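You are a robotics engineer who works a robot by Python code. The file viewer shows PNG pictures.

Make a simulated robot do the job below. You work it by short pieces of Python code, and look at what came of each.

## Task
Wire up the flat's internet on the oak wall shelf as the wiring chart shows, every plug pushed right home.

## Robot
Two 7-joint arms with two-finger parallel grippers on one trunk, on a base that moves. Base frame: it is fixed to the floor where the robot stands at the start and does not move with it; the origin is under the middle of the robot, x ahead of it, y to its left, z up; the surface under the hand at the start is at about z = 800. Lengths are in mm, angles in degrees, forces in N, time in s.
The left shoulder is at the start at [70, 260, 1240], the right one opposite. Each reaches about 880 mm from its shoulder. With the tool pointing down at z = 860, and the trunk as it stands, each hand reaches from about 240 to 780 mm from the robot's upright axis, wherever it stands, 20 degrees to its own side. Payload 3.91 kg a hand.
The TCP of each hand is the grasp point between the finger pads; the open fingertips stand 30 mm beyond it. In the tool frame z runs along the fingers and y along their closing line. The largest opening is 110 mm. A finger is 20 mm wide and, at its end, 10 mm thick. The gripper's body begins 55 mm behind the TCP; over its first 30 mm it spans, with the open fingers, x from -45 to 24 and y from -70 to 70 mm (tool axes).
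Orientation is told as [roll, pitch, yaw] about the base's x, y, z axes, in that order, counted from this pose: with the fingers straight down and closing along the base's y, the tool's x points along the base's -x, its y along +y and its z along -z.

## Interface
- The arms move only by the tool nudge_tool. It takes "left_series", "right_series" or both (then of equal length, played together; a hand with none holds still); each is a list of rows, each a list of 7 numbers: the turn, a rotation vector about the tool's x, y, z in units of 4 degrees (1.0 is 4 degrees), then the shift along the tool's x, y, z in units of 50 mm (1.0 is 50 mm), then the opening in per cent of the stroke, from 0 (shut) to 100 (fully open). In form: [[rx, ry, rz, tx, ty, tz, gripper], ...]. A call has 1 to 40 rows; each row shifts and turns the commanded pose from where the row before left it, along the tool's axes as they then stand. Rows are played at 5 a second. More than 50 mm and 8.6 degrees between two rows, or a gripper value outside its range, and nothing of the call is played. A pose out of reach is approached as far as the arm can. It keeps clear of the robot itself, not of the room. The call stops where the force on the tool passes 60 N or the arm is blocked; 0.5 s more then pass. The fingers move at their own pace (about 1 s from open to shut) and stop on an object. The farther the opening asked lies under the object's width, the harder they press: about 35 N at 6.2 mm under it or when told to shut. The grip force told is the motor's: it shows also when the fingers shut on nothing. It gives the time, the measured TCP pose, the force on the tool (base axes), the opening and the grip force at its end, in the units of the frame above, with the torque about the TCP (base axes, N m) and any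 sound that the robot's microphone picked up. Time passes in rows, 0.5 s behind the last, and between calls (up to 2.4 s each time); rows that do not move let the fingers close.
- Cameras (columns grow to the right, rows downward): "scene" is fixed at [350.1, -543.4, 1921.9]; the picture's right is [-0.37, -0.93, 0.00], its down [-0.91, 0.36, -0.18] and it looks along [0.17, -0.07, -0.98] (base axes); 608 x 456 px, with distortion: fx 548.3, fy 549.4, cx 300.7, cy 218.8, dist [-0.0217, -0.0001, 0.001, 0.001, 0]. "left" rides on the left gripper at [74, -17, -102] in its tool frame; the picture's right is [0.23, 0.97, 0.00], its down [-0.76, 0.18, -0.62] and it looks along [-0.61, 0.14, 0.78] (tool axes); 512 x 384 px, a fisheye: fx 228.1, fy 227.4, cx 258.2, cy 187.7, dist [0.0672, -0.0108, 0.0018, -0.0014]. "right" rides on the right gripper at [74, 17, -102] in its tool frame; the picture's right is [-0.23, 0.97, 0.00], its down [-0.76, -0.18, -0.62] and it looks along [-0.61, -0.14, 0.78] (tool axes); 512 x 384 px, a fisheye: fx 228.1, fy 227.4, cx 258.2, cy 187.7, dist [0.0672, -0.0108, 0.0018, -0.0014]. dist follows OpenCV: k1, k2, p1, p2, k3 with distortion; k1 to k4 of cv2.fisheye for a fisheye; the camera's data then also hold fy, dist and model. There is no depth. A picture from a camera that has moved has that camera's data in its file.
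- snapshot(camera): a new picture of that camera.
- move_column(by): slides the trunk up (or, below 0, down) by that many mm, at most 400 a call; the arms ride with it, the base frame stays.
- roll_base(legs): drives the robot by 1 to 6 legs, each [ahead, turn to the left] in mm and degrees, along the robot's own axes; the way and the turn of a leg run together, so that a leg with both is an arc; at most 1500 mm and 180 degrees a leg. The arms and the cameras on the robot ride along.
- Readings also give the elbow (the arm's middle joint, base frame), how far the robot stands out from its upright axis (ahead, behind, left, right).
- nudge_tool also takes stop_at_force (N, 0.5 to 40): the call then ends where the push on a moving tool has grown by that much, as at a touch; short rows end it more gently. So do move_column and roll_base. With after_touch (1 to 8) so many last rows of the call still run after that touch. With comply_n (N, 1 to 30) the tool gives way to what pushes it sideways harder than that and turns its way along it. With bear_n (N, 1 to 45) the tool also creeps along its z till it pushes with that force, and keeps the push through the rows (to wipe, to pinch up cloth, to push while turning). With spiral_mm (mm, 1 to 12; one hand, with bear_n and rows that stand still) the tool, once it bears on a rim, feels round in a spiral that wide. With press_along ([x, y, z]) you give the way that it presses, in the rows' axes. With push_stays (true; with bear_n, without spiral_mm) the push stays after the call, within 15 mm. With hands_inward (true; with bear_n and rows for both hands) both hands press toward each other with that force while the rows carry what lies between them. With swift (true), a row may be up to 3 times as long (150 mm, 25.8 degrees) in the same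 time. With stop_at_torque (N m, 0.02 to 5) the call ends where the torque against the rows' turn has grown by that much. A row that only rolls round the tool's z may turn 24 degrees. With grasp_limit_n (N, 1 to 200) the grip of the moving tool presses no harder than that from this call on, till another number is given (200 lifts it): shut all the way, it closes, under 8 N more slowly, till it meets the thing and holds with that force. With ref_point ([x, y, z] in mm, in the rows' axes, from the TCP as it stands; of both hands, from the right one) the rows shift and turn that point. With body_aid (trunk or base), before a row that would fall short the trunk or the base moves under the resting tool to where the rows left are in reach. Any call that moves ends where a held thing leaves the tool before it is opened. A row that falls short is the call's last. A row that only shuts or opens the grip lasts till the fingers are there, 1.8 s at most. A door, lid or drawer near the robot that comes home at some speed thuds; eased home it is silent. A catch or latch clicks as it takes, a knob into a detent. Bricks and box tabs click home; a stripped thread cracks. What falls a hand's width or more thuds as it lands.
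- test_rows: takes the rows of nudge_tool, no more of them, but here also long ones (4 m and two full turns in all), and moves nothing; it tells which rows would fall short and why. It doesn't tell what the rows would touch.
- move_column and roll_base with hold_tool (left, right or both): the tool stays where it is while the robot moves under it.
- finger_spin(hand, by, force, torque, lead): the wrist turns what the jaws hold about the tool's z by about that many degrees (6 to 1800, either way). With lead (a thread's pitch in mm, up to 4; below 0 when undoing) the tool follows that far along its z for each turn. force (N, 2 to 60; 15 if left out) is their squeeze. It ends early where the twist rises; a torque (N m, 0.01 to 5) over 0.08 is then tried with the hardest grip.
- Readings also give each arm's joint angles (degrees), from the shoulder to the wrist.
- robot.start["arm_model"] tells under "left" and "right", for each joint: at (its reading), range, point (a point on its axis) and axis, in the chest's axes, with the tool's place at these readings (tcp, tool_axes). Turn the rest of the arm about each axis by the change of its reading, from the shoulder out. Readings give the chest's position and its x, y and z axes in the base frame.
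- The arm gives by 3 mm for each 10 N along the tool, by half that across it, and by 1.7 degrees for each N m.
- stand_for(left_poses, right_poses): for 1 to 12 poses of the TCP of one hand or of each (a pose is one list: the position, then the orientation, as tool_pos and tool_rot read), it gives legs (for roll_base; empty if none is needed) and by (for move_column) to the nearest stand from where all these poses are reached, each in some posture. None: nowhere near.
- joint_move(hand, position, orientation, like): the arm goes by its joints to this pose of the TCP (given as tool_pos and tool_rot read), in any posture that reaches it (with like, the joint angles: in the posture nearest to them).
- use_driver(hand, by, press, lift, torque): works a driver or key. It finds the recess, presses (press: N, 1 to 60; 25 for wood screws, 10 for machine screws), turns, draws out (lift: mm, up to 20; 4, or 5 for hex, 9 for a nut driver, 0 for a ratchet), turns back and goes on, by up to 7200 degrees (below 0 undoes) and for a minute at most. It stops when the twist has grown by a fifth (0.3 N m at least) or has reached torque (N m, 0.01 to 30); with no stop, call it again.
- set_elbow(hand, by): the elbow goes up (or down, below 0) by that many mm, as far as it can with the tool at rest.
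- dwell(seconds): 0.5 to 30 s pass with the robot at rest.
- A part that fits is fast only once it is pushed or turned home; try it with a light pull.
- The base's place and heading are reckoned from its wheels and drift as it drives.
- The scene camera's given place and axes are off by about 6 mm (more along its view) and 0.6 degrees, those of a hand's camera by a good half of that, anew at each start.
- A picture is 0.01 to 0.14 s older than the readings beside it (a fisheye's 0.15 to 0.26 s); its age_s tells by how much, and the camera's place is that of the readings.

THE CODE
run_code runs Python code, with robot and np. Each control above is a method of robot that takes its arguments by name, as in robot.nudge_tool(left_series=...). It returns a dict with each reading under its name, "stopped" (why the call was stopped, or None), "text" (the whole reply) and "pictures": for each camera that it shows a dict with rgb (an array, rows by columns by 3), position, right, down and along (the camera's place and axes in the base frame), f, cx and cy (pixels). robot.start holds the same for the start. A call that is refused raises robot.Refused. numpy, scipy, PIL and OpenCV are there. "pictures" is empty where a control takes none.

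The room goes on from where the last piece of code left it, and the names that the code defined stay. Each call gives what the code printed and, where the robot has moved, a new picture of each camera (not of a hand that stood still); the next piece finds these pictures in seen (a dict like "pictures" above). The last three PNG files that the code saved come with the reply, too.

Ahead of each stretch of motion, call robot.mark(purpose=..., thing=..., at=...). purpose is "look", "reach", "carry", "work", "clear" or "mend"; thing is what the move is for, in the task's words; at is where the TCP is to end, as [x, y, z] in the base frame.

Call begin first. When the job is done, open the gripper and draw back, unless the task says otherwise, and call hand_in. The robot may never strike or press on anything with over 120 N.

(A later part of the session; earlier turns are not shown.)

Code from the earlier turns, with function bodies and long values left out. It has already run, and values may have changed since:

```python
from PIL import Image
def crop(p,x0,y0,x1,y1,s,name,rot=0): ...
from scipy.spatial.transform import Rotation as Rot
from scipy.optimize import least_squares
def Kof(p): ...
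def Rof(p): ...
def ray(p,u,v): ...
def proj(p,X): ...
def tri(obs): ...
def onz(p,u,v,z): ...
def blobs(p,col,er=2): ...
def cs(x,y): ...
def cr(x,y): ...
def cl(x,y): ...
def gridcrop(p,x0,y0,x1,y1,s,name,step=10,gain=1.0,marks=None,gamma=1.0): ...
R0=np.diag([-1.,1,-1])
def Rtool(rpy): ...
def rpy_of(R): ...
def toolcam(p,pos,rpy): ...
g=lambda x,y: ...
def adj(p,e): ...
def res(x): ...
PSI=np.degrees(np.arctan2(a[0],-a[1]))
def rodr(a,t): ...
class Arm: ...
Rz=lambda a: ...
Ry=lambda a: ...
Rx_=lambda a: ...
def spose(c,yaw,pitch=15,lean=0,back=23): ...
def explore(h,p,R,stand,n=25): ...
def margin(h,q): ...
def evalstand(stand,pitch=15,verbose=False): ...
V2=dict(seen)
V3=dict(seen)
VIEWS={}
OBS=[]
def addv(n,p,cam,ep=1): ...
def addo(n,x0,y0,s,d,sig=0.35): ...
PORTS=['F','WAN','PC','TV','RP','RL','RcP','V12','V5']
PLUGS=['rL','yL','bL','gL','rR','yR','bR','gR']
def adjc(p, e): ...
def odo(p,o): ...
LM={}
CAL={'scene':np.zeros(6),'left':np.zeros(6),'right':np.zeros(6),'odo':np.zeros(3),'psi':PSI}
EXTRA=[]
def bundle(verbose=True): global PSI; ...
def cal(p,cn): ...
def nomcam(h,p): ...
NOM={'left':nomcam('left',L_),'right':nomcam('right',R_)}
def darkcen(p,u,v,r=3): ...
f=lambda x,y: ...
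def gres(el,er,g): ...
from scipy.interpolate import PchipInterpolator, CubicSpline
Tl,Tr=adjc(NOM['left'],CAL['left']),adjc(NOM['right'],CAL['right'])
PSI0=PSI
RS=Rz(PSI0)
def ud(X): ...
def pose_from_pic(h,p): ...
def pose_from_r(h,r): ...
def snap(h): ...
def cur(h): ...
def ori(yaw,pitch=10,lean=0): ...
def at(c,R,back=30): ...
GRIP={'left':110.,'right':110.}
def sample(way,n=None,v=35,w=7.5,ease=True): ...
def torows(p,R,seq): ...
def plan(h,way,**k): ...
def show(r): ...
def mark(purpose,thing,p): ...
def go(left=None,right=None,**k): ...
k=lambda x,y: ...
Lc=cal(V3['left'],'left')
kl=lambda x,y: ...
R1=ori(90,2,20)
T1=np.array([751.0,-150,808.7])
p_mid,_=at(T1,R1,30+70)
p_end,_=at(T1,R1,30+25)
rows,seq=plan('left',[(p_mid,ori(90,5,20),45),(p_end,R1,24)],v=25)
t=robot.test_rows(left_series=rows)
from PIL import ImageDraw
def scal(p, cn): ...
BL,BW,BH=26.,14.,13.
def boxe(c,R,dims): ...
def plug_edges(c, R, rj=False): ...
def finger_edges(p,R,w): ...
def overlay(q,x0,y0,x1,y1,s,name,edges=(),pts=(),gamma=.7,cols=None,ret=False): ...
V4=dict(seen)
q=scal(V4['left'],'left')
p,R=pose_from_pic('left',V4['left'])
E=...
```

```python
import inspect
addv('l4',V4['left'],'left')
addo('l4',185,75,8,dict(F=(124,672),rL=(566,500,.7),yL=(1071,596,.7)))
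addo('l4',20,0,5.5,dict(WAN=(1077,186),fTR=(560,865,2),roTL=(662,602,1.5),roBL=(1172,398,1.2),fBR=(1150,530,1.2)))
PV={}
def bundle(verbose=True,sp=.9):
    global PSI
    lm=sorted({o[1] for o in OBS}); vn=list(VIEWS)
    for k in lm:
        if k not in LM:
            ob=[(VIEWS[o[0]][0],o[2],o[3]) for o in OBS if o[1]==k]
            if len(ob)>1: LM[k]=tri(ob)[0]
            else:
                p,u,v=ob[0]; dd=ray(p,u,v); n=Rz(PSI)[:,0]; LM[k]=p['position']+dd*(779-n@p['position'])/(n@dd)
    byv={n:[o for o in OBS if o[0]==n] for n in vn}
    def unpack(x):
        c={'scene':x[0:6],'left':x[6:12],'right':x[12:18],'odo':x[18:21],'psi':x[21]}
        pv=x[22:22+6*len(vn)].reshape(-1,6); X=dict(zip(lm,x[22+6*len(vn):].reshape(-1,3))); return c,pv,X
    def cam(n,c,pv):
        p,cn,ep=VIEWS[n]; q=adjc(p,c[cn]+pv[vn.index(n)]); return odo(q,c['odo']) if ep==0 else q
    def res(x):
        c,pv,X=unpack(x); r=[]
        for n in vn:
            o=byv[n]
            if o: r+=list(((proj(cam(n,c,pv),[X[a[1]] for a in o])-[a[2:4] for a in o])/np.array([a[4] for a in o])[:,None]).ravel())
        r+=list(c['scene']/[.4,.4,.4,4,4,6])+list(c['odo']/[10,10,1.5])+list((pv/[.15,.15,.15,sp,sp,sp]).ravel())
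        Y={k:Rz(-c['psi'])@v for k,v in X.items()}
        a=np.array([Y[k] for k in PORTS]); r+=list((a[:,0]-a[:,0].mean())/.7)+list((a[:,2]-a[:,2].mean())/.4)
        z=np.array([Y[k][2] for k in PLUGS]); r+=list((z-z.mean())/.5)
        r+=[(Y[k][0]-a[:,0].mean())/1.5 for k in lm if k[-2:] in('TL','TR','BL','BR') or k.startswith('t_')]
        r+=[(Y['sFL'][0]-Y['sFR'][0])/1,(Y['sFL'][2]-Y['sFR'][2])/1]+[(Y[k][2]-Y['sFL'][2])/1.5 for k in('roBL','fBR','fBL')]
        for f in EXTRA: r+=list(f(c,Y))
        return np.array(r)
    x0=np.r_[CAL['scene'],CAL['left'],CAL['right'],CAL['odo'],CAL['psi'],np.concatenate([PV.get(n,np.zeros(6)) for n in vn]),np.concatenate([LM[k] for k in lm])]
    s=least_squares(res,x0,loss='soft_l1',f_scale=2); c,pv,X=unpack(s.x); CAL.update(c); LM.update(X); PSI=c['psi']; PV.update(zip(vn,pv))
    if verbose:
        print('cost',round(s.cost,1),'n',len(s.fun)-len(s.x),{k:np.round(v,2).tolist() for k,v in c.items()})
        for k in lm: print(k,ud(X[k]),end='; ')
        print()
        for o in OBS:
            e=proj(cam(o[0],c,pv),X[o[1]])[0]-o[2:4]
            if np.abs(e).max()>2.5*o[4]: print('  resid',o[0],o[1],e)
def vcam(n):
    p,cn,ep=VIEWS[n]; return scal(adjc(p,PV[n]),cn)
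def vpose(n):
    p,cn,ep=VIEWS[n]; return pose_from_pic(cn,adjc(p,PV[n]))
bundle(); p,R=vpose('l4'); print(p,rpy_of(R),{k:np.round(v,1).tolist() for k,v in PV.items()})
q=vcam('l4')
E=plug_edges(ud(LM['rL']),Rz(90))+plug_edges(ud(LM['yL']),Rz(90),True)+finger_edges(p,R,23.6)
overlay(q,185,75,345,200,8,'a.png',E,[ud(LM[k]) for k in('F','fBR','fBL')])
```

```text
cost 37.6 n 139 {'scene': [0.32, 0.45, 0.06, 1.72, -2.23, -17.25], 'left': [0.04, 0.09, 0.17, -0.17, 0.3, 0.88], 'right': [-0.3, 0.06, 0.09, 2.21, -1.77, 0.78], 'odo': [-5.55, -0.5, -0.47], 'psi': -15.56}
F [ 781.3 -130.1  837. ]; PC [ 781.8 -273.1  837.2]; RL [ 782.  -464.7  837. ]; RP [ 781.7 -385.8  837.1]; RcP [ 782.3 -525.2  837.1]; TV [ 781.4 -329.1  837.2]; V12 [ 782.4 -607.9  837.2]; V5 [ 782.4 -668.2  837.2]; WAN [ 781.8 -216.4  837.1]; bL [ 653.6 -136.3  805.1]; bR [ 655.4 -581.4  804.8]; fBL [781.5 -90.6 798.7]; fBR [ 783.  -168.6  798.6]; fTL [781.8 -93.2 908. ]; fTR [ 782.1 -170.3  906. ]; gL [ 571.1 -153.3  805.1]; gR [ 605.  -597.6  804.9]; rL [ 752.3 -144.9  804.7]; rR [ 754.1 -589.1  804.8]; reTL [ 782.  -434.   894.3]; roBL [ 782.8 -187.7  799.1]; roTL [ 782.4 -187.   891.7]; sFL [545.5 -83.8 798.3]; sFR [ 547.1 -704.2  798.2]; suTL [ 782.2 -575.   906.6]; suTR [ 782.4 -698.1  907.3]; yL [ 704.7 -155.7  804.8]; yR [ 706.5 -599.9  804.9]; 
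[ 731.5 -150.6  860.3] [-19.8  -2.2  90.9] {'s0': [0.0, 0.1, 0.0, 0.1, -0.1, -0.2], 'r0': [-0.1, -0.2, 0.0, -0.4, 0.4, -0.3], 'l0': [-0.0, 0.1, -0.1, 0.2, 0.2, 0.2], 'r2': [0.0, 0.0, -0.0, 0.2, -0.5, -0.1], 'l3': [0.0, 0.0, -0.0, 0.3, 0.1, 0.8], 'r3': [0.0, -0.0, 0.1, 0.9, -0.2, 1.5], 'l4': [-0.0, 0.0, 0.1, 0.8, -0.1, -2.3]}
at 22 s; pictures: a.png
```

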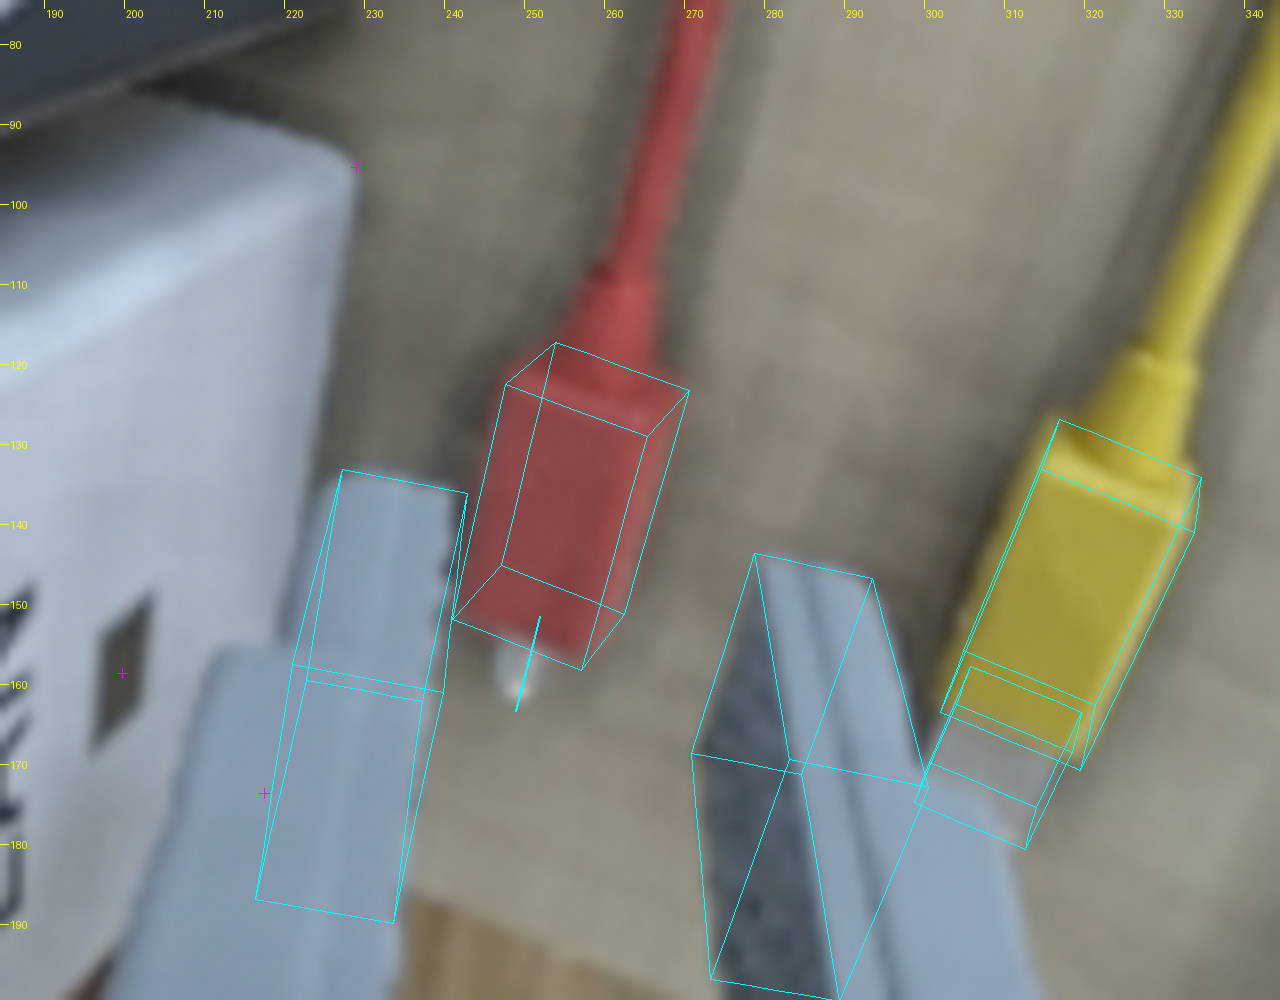

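```python
mark('reach','red cable plug',(740.5,-149.6,835.9))
rows=[[0,0,0,0,0,s/50,24/1.1] for s in(5,5,5,4,3,2,1.5,1.2,1.2,1.2,1.2,1.2)]
r=go(left=rows,stop_at_force=2.5)
p,R=cur('left'); print(p,p+R@[0,22,30],p+R@[0,-12,30])
```

```text
t 24.2 stopped stopped in row 8 (left hand): the force on the tool changed by as much as was asked; the commanded pose now lies on the row's line, as far along as the tool got
left [ 739.  -151.1  835.8] [-20.   -2.   90.9] w 23.8 gf 0.1 F [-0.1 -0.3  0.5] T [-0.02, -0.01, 0.01] q [  8.   7. -31.  88.  24. -78. 110.] elb [ 426.   17. 1031.]
right [ 560.6 -519.8  965.5] [ -0.  -24.7  -0.8] w 110.2 gf 0.1 F [ 0.8 -0.5  0.5] T [0.01, -0.03, -0.03] q [-11.   4. -12. 129.   8. -93.  -6.] elb [ 194. -516. 1021.]
["left joints allow a turn about the tool's z of: [360.0, -80.0]", "stopped in row 8 (left hand): the force on the tool changed by as much as was asked; the commanded pose now lies on the row's line, as far along as the tool got"]
[ 740.2 -150.6  836.1] [ 729.8 -149.4  800.4] [ 761.7 -149.3  812. ]
at 24 s; pictures: scene, left
```

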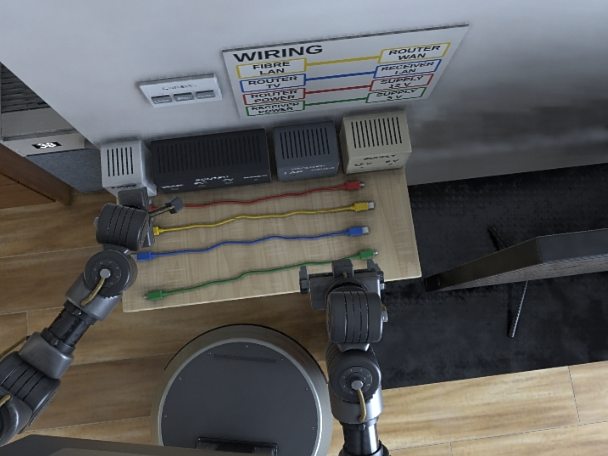

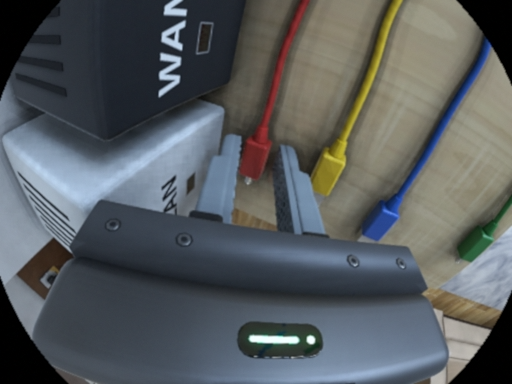

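```python
V5=dict(seen); q=scal(V5['left'],'left'); p,R=pose_from_pic('left',V5['left'])
E=plug_edges(np.array([752,-146,806.5]),Rz(90))+plug_edges(np.array([704.5,-156.8,806.5]),Rz(90),True)+finger_edges(p,R,23.8)
overlay(q,175,95,355,210,7.5,'a.png',E,[ud(LM[k]) for k in('F','fBR')])
overlay(q,0,0,250,270,4.5,'b.png',[],[ud(LM[k]) for k in('F','fBR','fBL','WAN','fTR','roTL','roBL')])
print(p+R@[0,-56,-55])
```

```text
[ 774.  -152.6  906.9]
at 24 s; pictures: a.png, b.png
```

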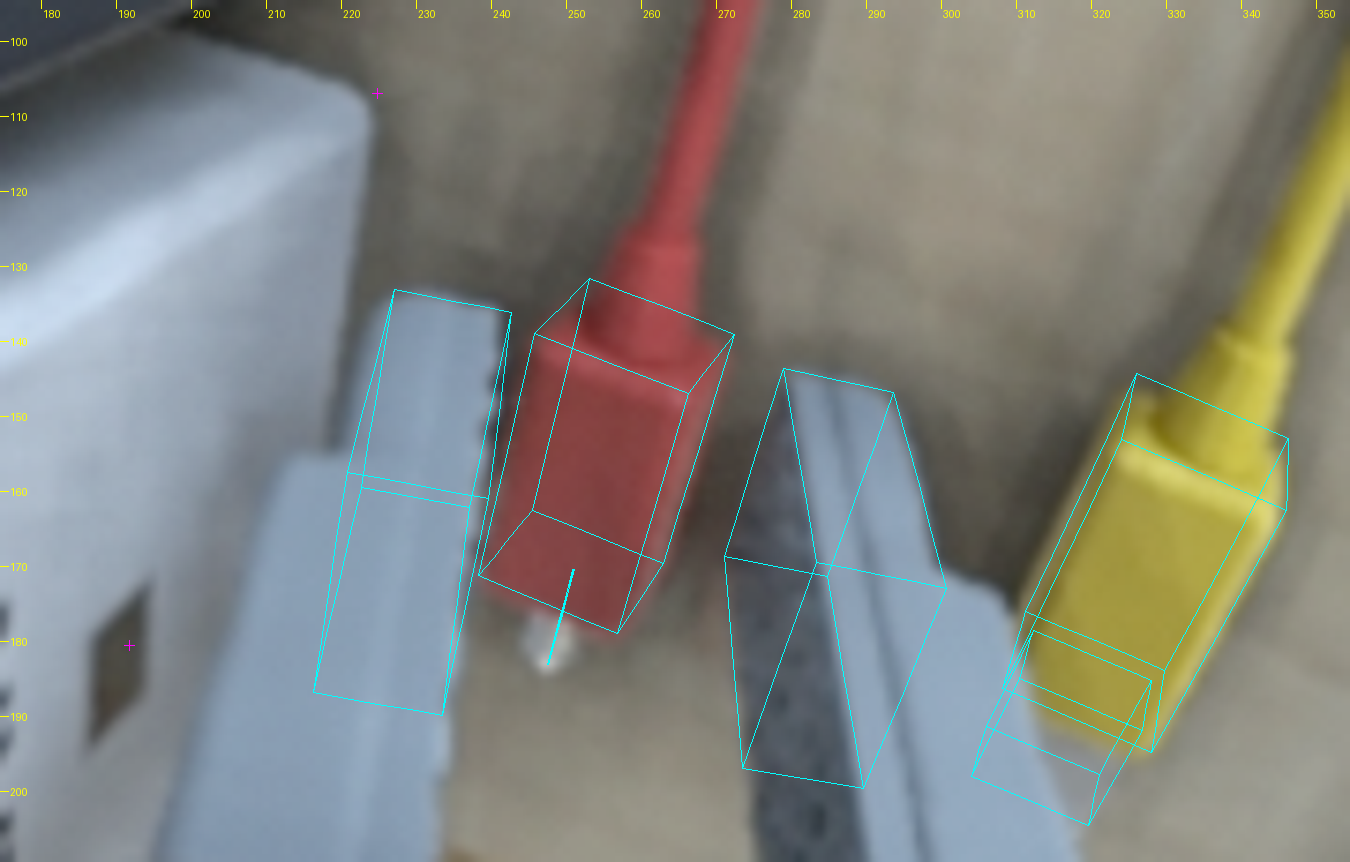

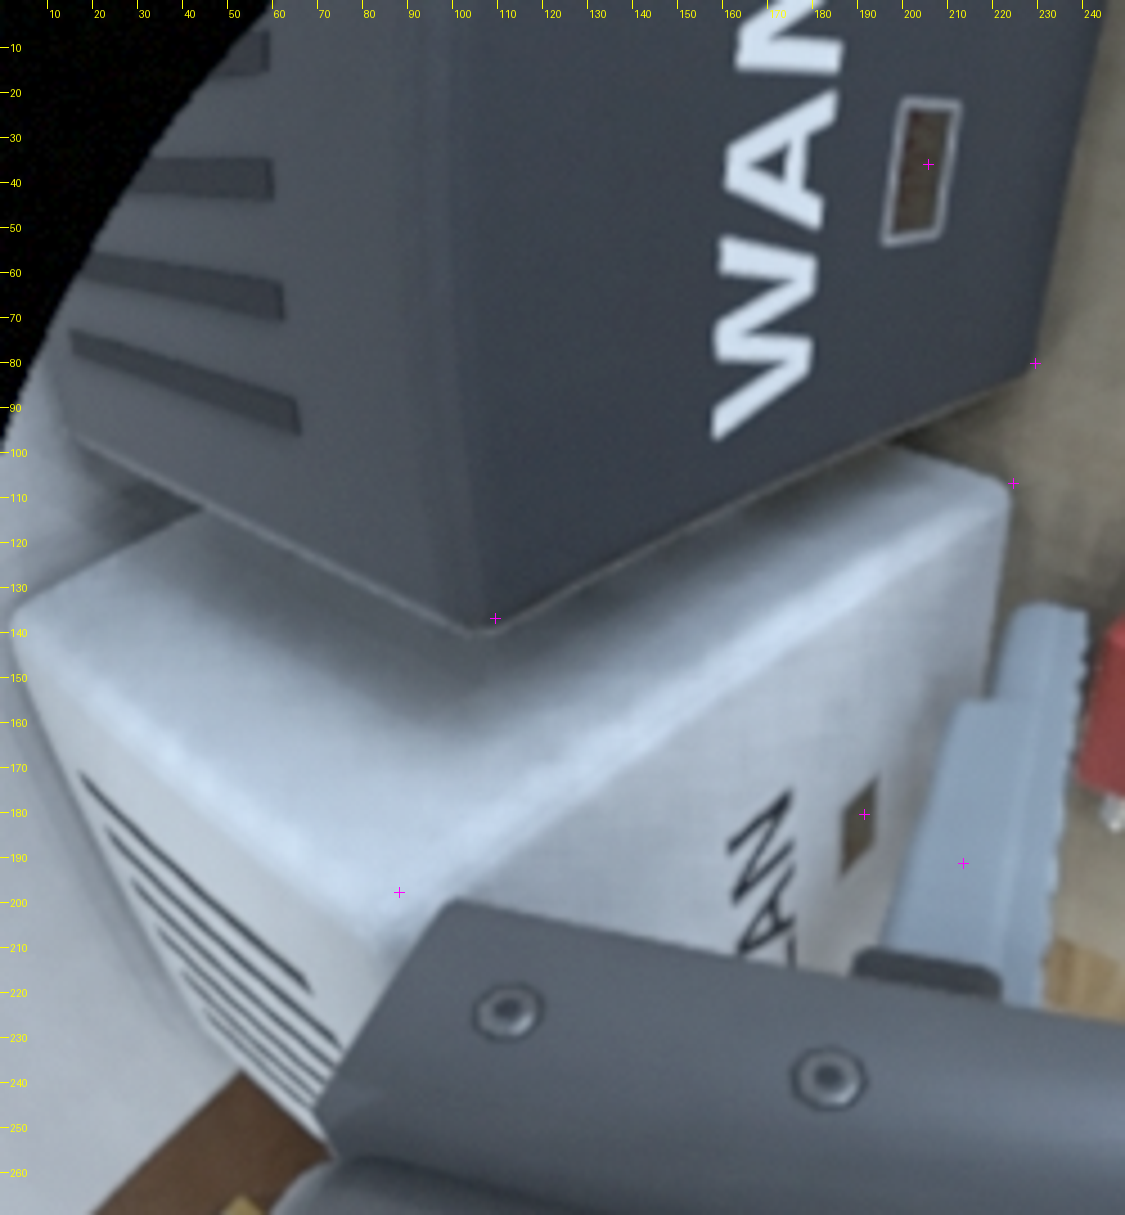

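```python
p,R=pose_from_pic('left',V5['left']); T0=p+R[:,2]*30; z0=(p+R@[10,22,30])[2]; print(T0,z0)
def lowpose(d,u,R,w,zs):
    low=min((R@[sx*10,sy*(w/2+10),0])[2] for sx in(-1,1) for sy in(-1,1)); return at((d,u,zs-low),R)
seq=[(p,R,19),(p,R,19)]
for s in(0.0,.08,.22,.42,.62,.8,.93,1):
    Rs=ori(90,2+8*s**2,20-11.5*s**1.15); pp,_=lowpose(T0[0]-17.5*s,T0[1]+2*s,Rs,19,z0+.4); seq.append((pp,Rs,19))
    print(pp,(pp+Rs@[0,-56,-55])[0].round(1),(pp+Rs@[0,-9.5,30])[2].round(1))
seq+=[(pp,Rs,0)]
mark('reach','red cable plug',pp)
r=go(left=torows(p,R,seq))
```

```text
[ 750.4 -149.4  807.9] 800.0541617743053
[ 740.2 -150.4  835.6] 774.0 810.7
[ 739.1 -150.3  835.5] 773.7 810.4
[ 737.3 -150.2  835.4] 773.6 809.8
[ 734.9 -150.3  835.1] 773.9 808.9
[ 732.7 -150.8  834.9] 774.5 808.0
[ 730.7 -151.5  834.6] 775.1 807.3
[ 729.3 -152.2  834.4] 775.7 806.7
[ 728.6 -152.6  834.3] 775.9 806.5
t 27.3 stopped None
left [ 728.6 -152.6  834. ] [-8.4 -9.8 91.1] w 14.0 gf 35.2 F [-1.1  1.1  0.2] T [0.05, 0.0, 0.0] q [ 15.   6. -36.  82.  24. -92. 111.] elb [ 462.    5. 1041.]
right [ 560.6 -519.8  965.5] [ -0.  -24.7  -0.8] w 110.2 gf 0.1 F [ 0.3 -0.  -0.9] T [0.02, -0.04, 0.0] q [-11.   4. -12. 129.   8. -93.  -6.] elb [ 194. -516. 1021.]
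["left joints allow a turn about the tool's z of: [360.0, -120.0]"]
at 27 s; pictures: scene, left
```

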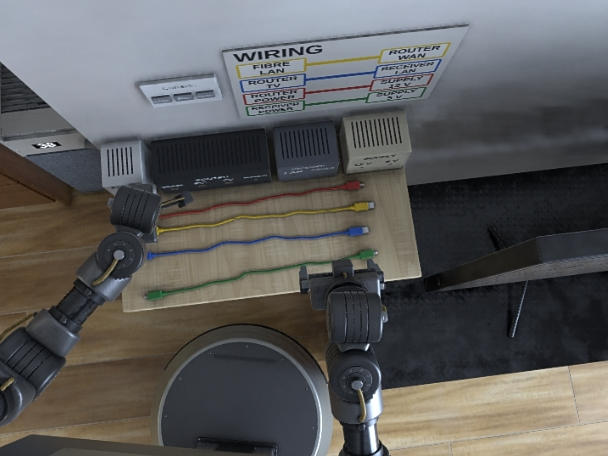

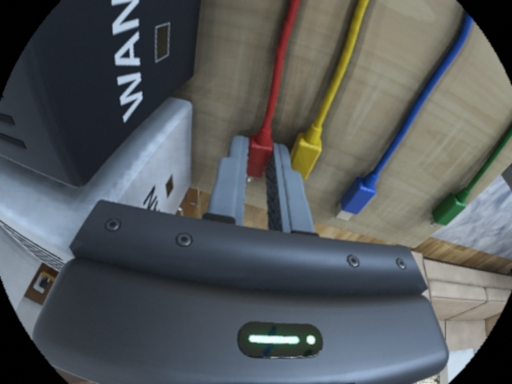

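```python
V6=dict(seen); q=scal(V6['left'],'left'); p,R=pose_from_pic('left',V6['left']); print(p,rpy_of(R))
T=p+R[:,2]*30
c=np.array([T[0]-.3,-145.5,806.5]); print('plug in tool',R.T@(c-p))
E=plug_edges(c,Rz(90))+finger_edges(p,R,14)
overlay(q,215,110,325,200,12,'a.png',E,[])
overlay(q,215,110,325,200,12,'b.png',[],[])
```

```text
[ 729.6 -152.3  835.7] [-8.4 -9.8 91.2]
plug in tool [-1.6  0.3 30.2]
at 27 s; pictures: a.png, b.png
```

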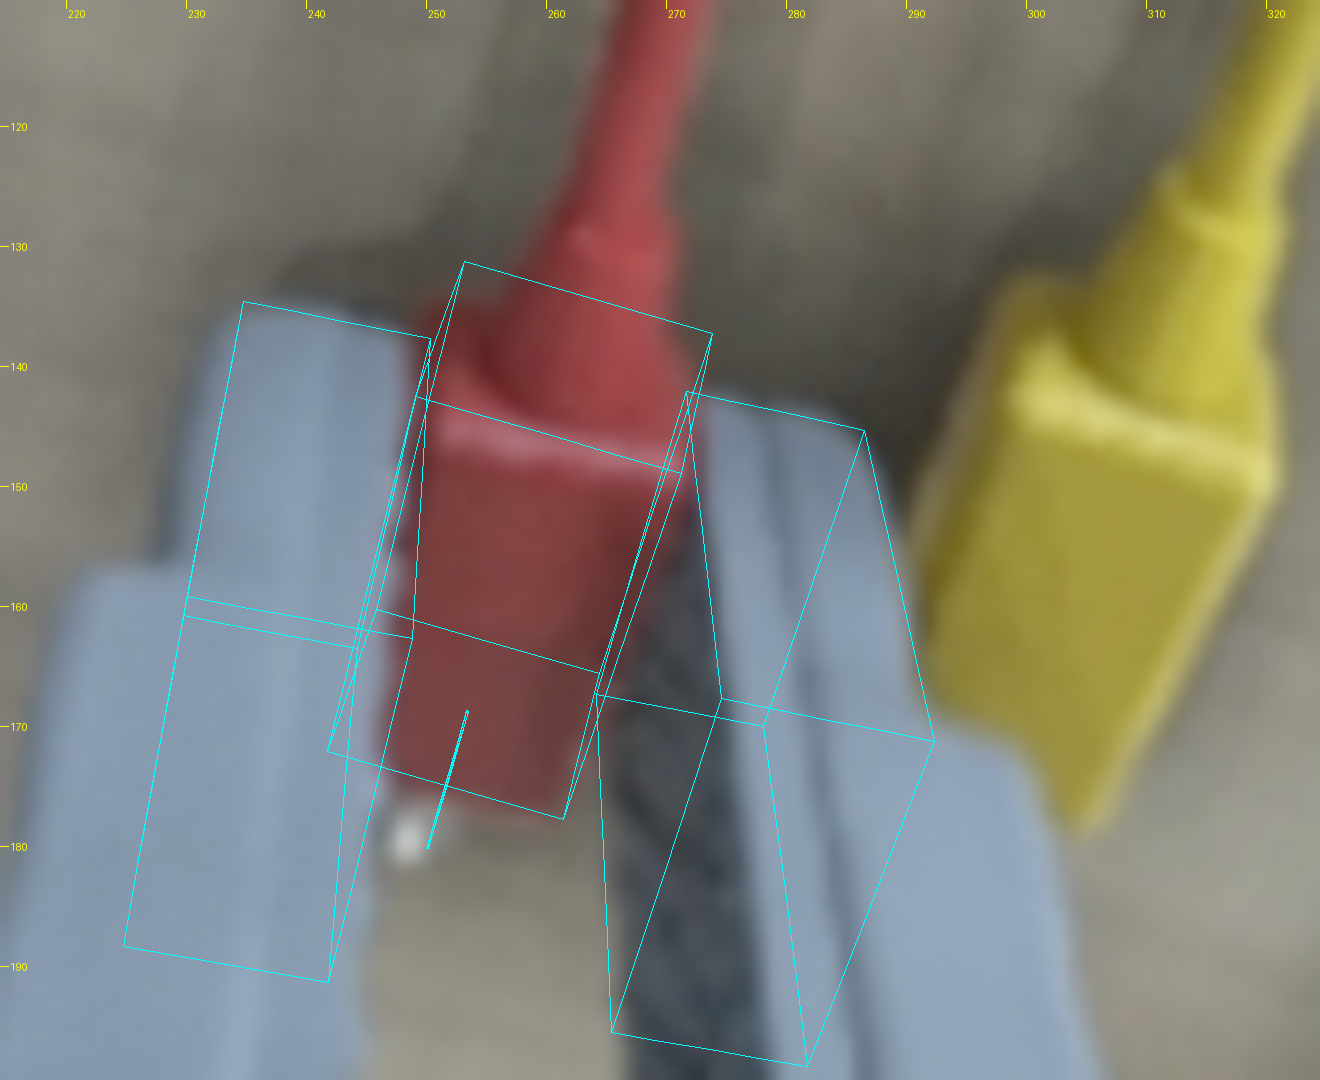

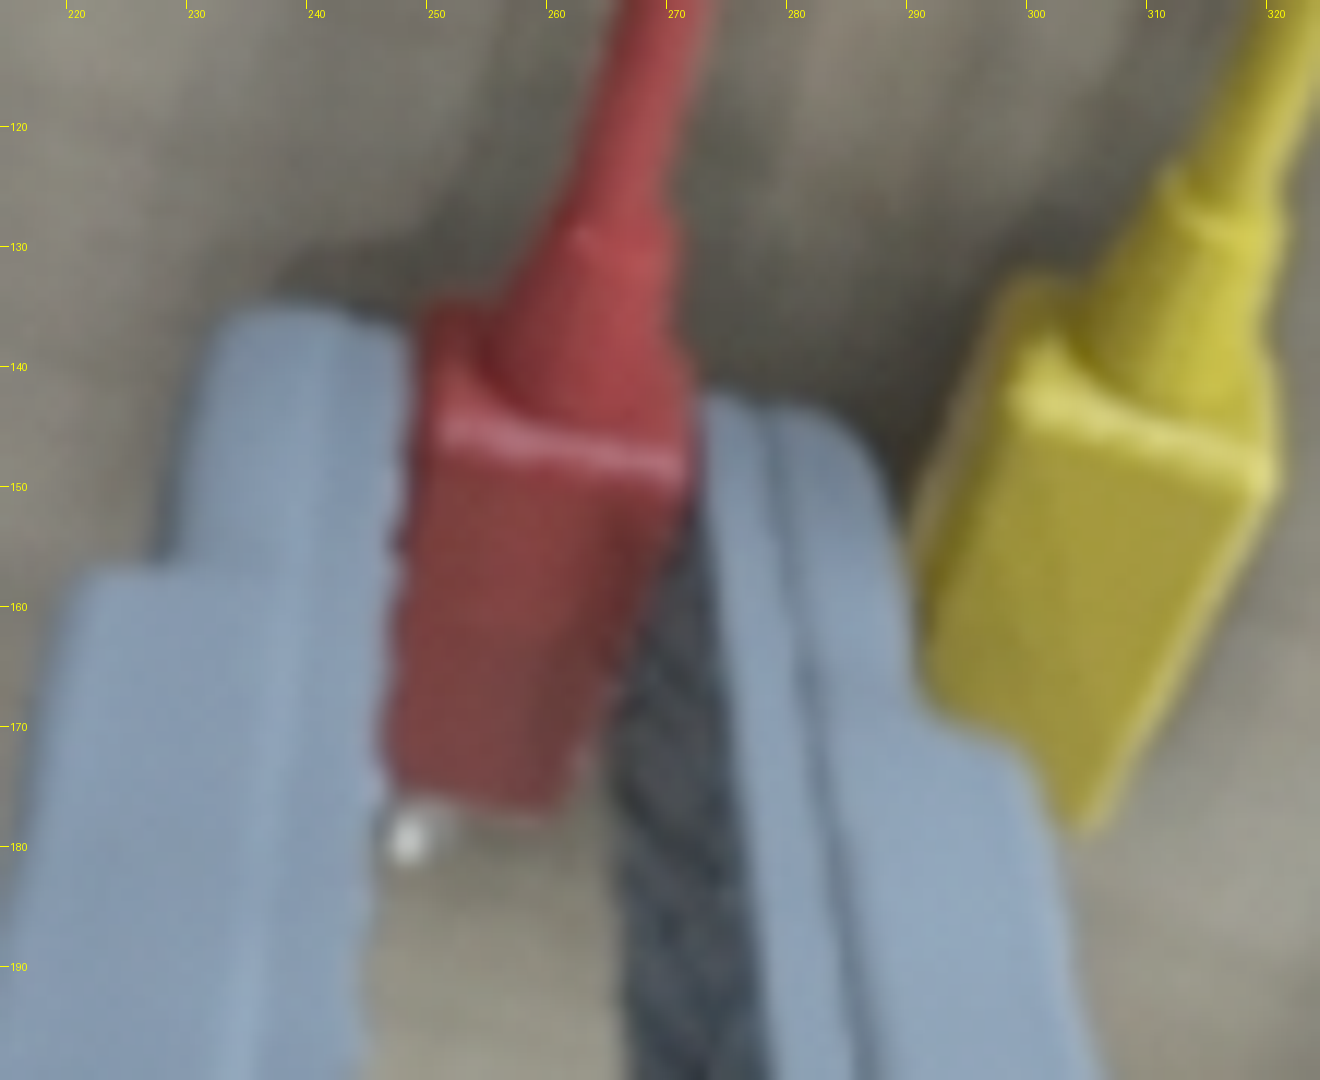

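```python
addv('l5',V5['left'],'left'); addo('l5',175,95,7.5,dict(F=(118,668)));addo('l5',0,0,4.5,dict(WAN=(922,171),roBL=(1032,368,1.5),roTL=(485,635,2)))
EXTRA.append(lambda c,Y:[(Y['sFL'][2]-800)/.5]); bundle()
HOLD={'left':np.array([-2,0,28.5])}
def held(h,c,R): return (np.array(c,float)-R@HOLD[h],R)
RP=ud(LM['RP'])
wl=[(*held('left',(715,-150,840),ori(88,10,8)),0),(*held('left',(675,-190,885),ori(65,10,4)),0),(*held('left',(655,-290,890),ori(22,10,0)),0),(*held('left',(680,-370,862),ori(2,10)),0),(*held('left',RP-[25+22,0,0],ori(0,10)),0)]
rowsL,seq=plan('left',wl,v=28,w=7)
rowsR,_=plan('right',[(np.array([615,-572,945.]),ori(-5,15),30)],n=len(rowsL))
print(len(rowsL),robot.test_rows(left_series=rowsL,right_series=rowsR)['text'])
```

```text
cost 39.9 n 148 {'scene': [0.3, 0.41, 0.05, 1.74, -2.14, -15.78], 'left': [0.01, 0.08, 0.16, -0.11, 0.22, 0.82], 'right': [-0.36, 0.1, 0.09, 2.13, -1.87, 0.73], 'odo': [-5.32, -0.64, -0.52], 'psi': -15.59}
F [ 780.8 -130.4  838.4]; PC [ 781.2 -273.2  838.5]; RL [ 781.3 -464.3  838.4]; RP [ 781.  -385.6  838.5]; RcP [ 781.5 -524.7  838.5]; TV [ 780.8 -329.1  838.5]; V12 [ 781.6 -607.1  838.5]; V5 [ 781.6 -667.2  838.5]; WAN [ 781.2 -216.7  838.4]; bL [ 653.5 -136.6  806.3]; bR [ 655.  -580.7  806.1]; fBL [781.  -91.2 800.3]; fBR [ 782.4 -168.9  800.2]; fTL [781.3 -93.8 909. ]; fTR [ 781.5 -170.8  907.2]; gL [ 571.1 -153.4  806.4]; gR [ 604.7 -596.7  806.2]; rL [ 752.  -145.2  806. ]; rR [ 753.5 -588.3  806.1]; reTL [ 781.3 -433.8  895.4]; roBL [ 782.2 -188.2  800.7]; roTL [ 781.9 -187.3  892.5]; sFL [545.5 -84.2 800. ]; sFR [ 546.8 -702.9  799.8]; suTL [ 781.4 -574.4  907.6]; suTR [ 781.6 -697.1  908.3]; yL [ 704.5 -156.   806.1]; yR [ 706.  -599.1  806.1]; 
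  resid l0 sFL [-1.9  0.9]
22 left hand would fall short: row 17, 18, 19, 20, 21 (row 17: the arm would meet the robot's body; short by 11.0 mm and 2.0 degrees; another posture of the arm reaches the last pose; with body_aid the robot looks for a place from which the rows are in reach)
at 27 s; pictures: scene
```

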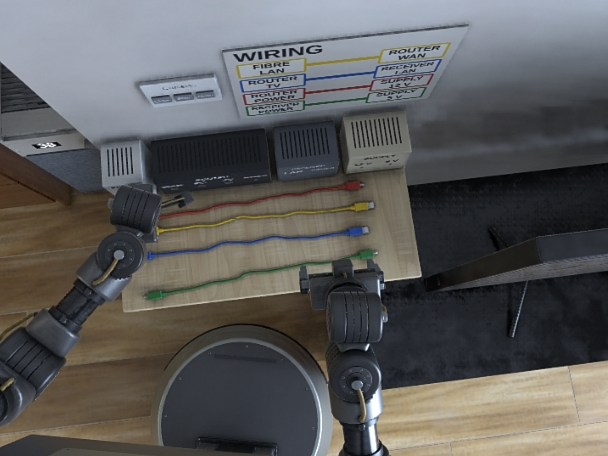

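```python
def ori2(yaw,pitch=10,roll=0): return Rz(yaw)@Rx_(-roll)@Ry(-pitch)@R0   # roll>0: hand leans to the plug's left
print(ori2(0,10,15)[:,2], ori2(90,10,8)[:,2], ori(90,10,8)[:,2])
for roll in(0,8,15):
  for via in((680,-370),(695,-355)):
    wl=[(*held('left',(715,-150,840),ori2(88,10,8)),0),(*held('left',(675,-190,885),ori2(65,10,8)),0),(*held('left',(660,-290,885),ori2(22,10,roll)),0),(*held('left',(*via,858),ori2(3,10,roll)),0),(*held('left',RP-[25+22,0,0],ori2(0,10,roll)),0),(*held('left',RP-[5,0,0],ori2(0,10,roll)),0)]
    rowsL,seq=plan('left',wl,v=28,w=7)
    rowsR,_=plan('right',[(np.array([615,-572,945.]),ori(-5,15),30)],n=len(rowsL))
    print(roll,via,len(rowsL),robot.test_rows(left_series=rowsL,right_series=rowsR)['text'])
```

```text
[ 0.2 -0.3 -1. ] [ 0.1  0.2 -1. ] [ 0.1  0.2 -1. ]
0 (680, -370) 23 left hand would fall short: row 17, 18, 19, 20, 21, 22 (row 17: the arm would meet the robot's body; short by 22.0 mm and 4.0 degrees; another posture of the arm reaches the last pose; with body_aid the robot looks for a place from which the rows are in reach)
0 (695, -355) 23 left hand would fall short: row 17, 18, 19, 20, 21, 22, 23 (row 17: the arm would meet the robot's body; short by 5.0 mm and 1.0 degrees; another posture of the arm reaches the last pose; with body_aid the robot looks for a place from which the rows are in reach)
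8 (680, -370) 23 every row is in reach
8 (695, -355) 23 every row is in reach
15 (680, -370) 23 every row is in reach
15 (695, -355) 23 every row is in reach
at 27 s; pictures: scene
```

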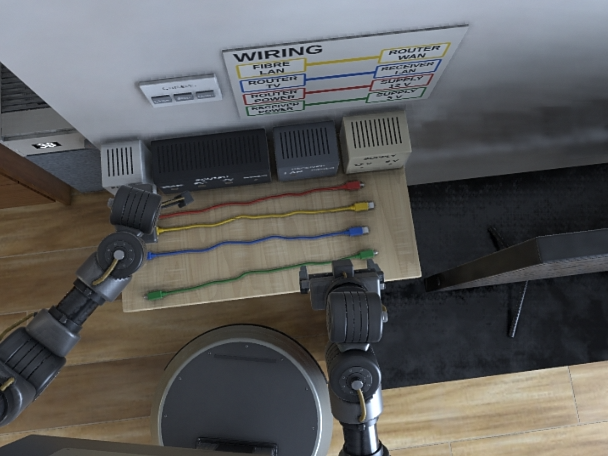

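```python
roll=12
wl=[(*held('left',(715,-150,840),ori2(88,10,8)),0),(*held('left',(675,-190,885),ori2(65,10,9)),0),(*held('left',(660,-290,885),ori2(22,10,roll)),0),(*held('left',(688,-365,858),ori2(3,10,roll)),0),(*held('left',RP-[25+22,0,0],ori2(0,10,roll)),0)]
rowsL,seq=plan('left',wl,v=28,w=7)
rowsR,_=plan('right',[(np.array([615,-572,945.]),ori(-5,15),30)],n=len(rowsL))
mark('carry','red cable plug',seq[-1][0])
r=go(left=rowsL,right=rowsR); print(seq[-1][0],rpy_of(seq[-1][1]))
```

```text
t 32.9 stopped None
left [ 726.  -379.8  865.4] [-12.3 -10.    2.2] w 13.9 gf 35.0 F [ 0.1  0.2 -1.1] T [0.0, -0.01, 0.0] q [ 25.  -9. -33.  66. -29. -74.  76.] elb [ 504. -105. 1075.]
right [ 614.5 -572.6  944.9] [ -0.2 -14.7  -5. ] w 30.1 gf 0.0 F [0.6 0.4 0.1] T [-0.02, -0.02, 0.02] q [   2.    2.   -5.  114.   11. -101.  -12.] elb [ 277. -528. 1025.]
["left joints allow a turn about the tool's z of: [360.0, -10.0]", "right joints allow a turn about the tool's z of: [210.0, 0.0]"]
[ 727.1 -379.9  865.6] [-12.2  -9.8   2.1]
at 33 s; pictures: scene, right, left
```

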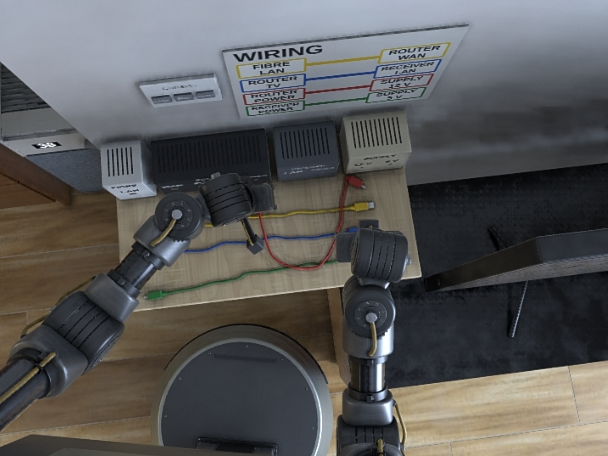

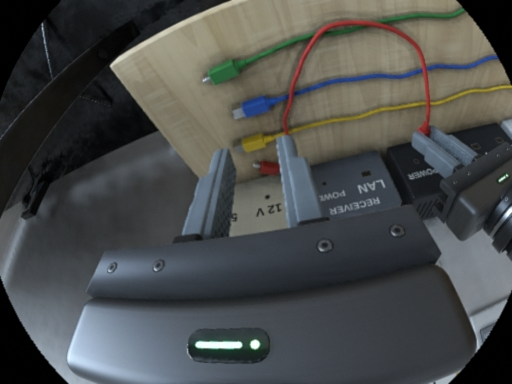

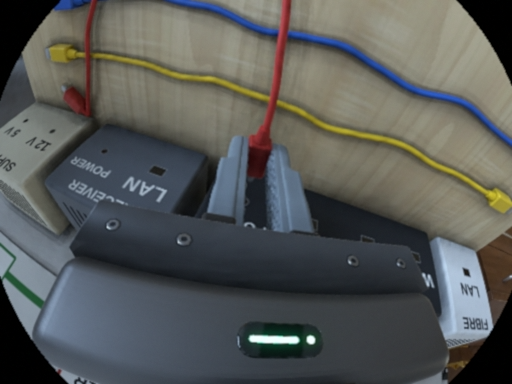

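```python
V7=dict(seen); q=scal(V7['left'],'left'); p,R=pose_from_pic('left',V7['left']); print(p,rpy_of(R))
Rp=R@(ori2(0,10,0).T)
E=plug_edges(p+R@HOLD['left'],Rp)
overlay(q,205,125,315,240,11,'a.png',E,[ud(LM[k]) for k in PORTS],gamma=.5)
overlay(q,0,40,220,240,6,'b.png',[],[ud(LM[k]) for k in PORTS],gamma=.6)
qr=scal(V7['right'],'right')
overlay(qr,220,100,470,230,5.5,'c.png',E,[ud(LM[k]) for k in PORTS],gamma=.6)
```

```text
[ 727.3 -378.5  865.8] [-12.2  -9.9   2.1]
at 33 s; pictures: a.png, b.png, c.png
```

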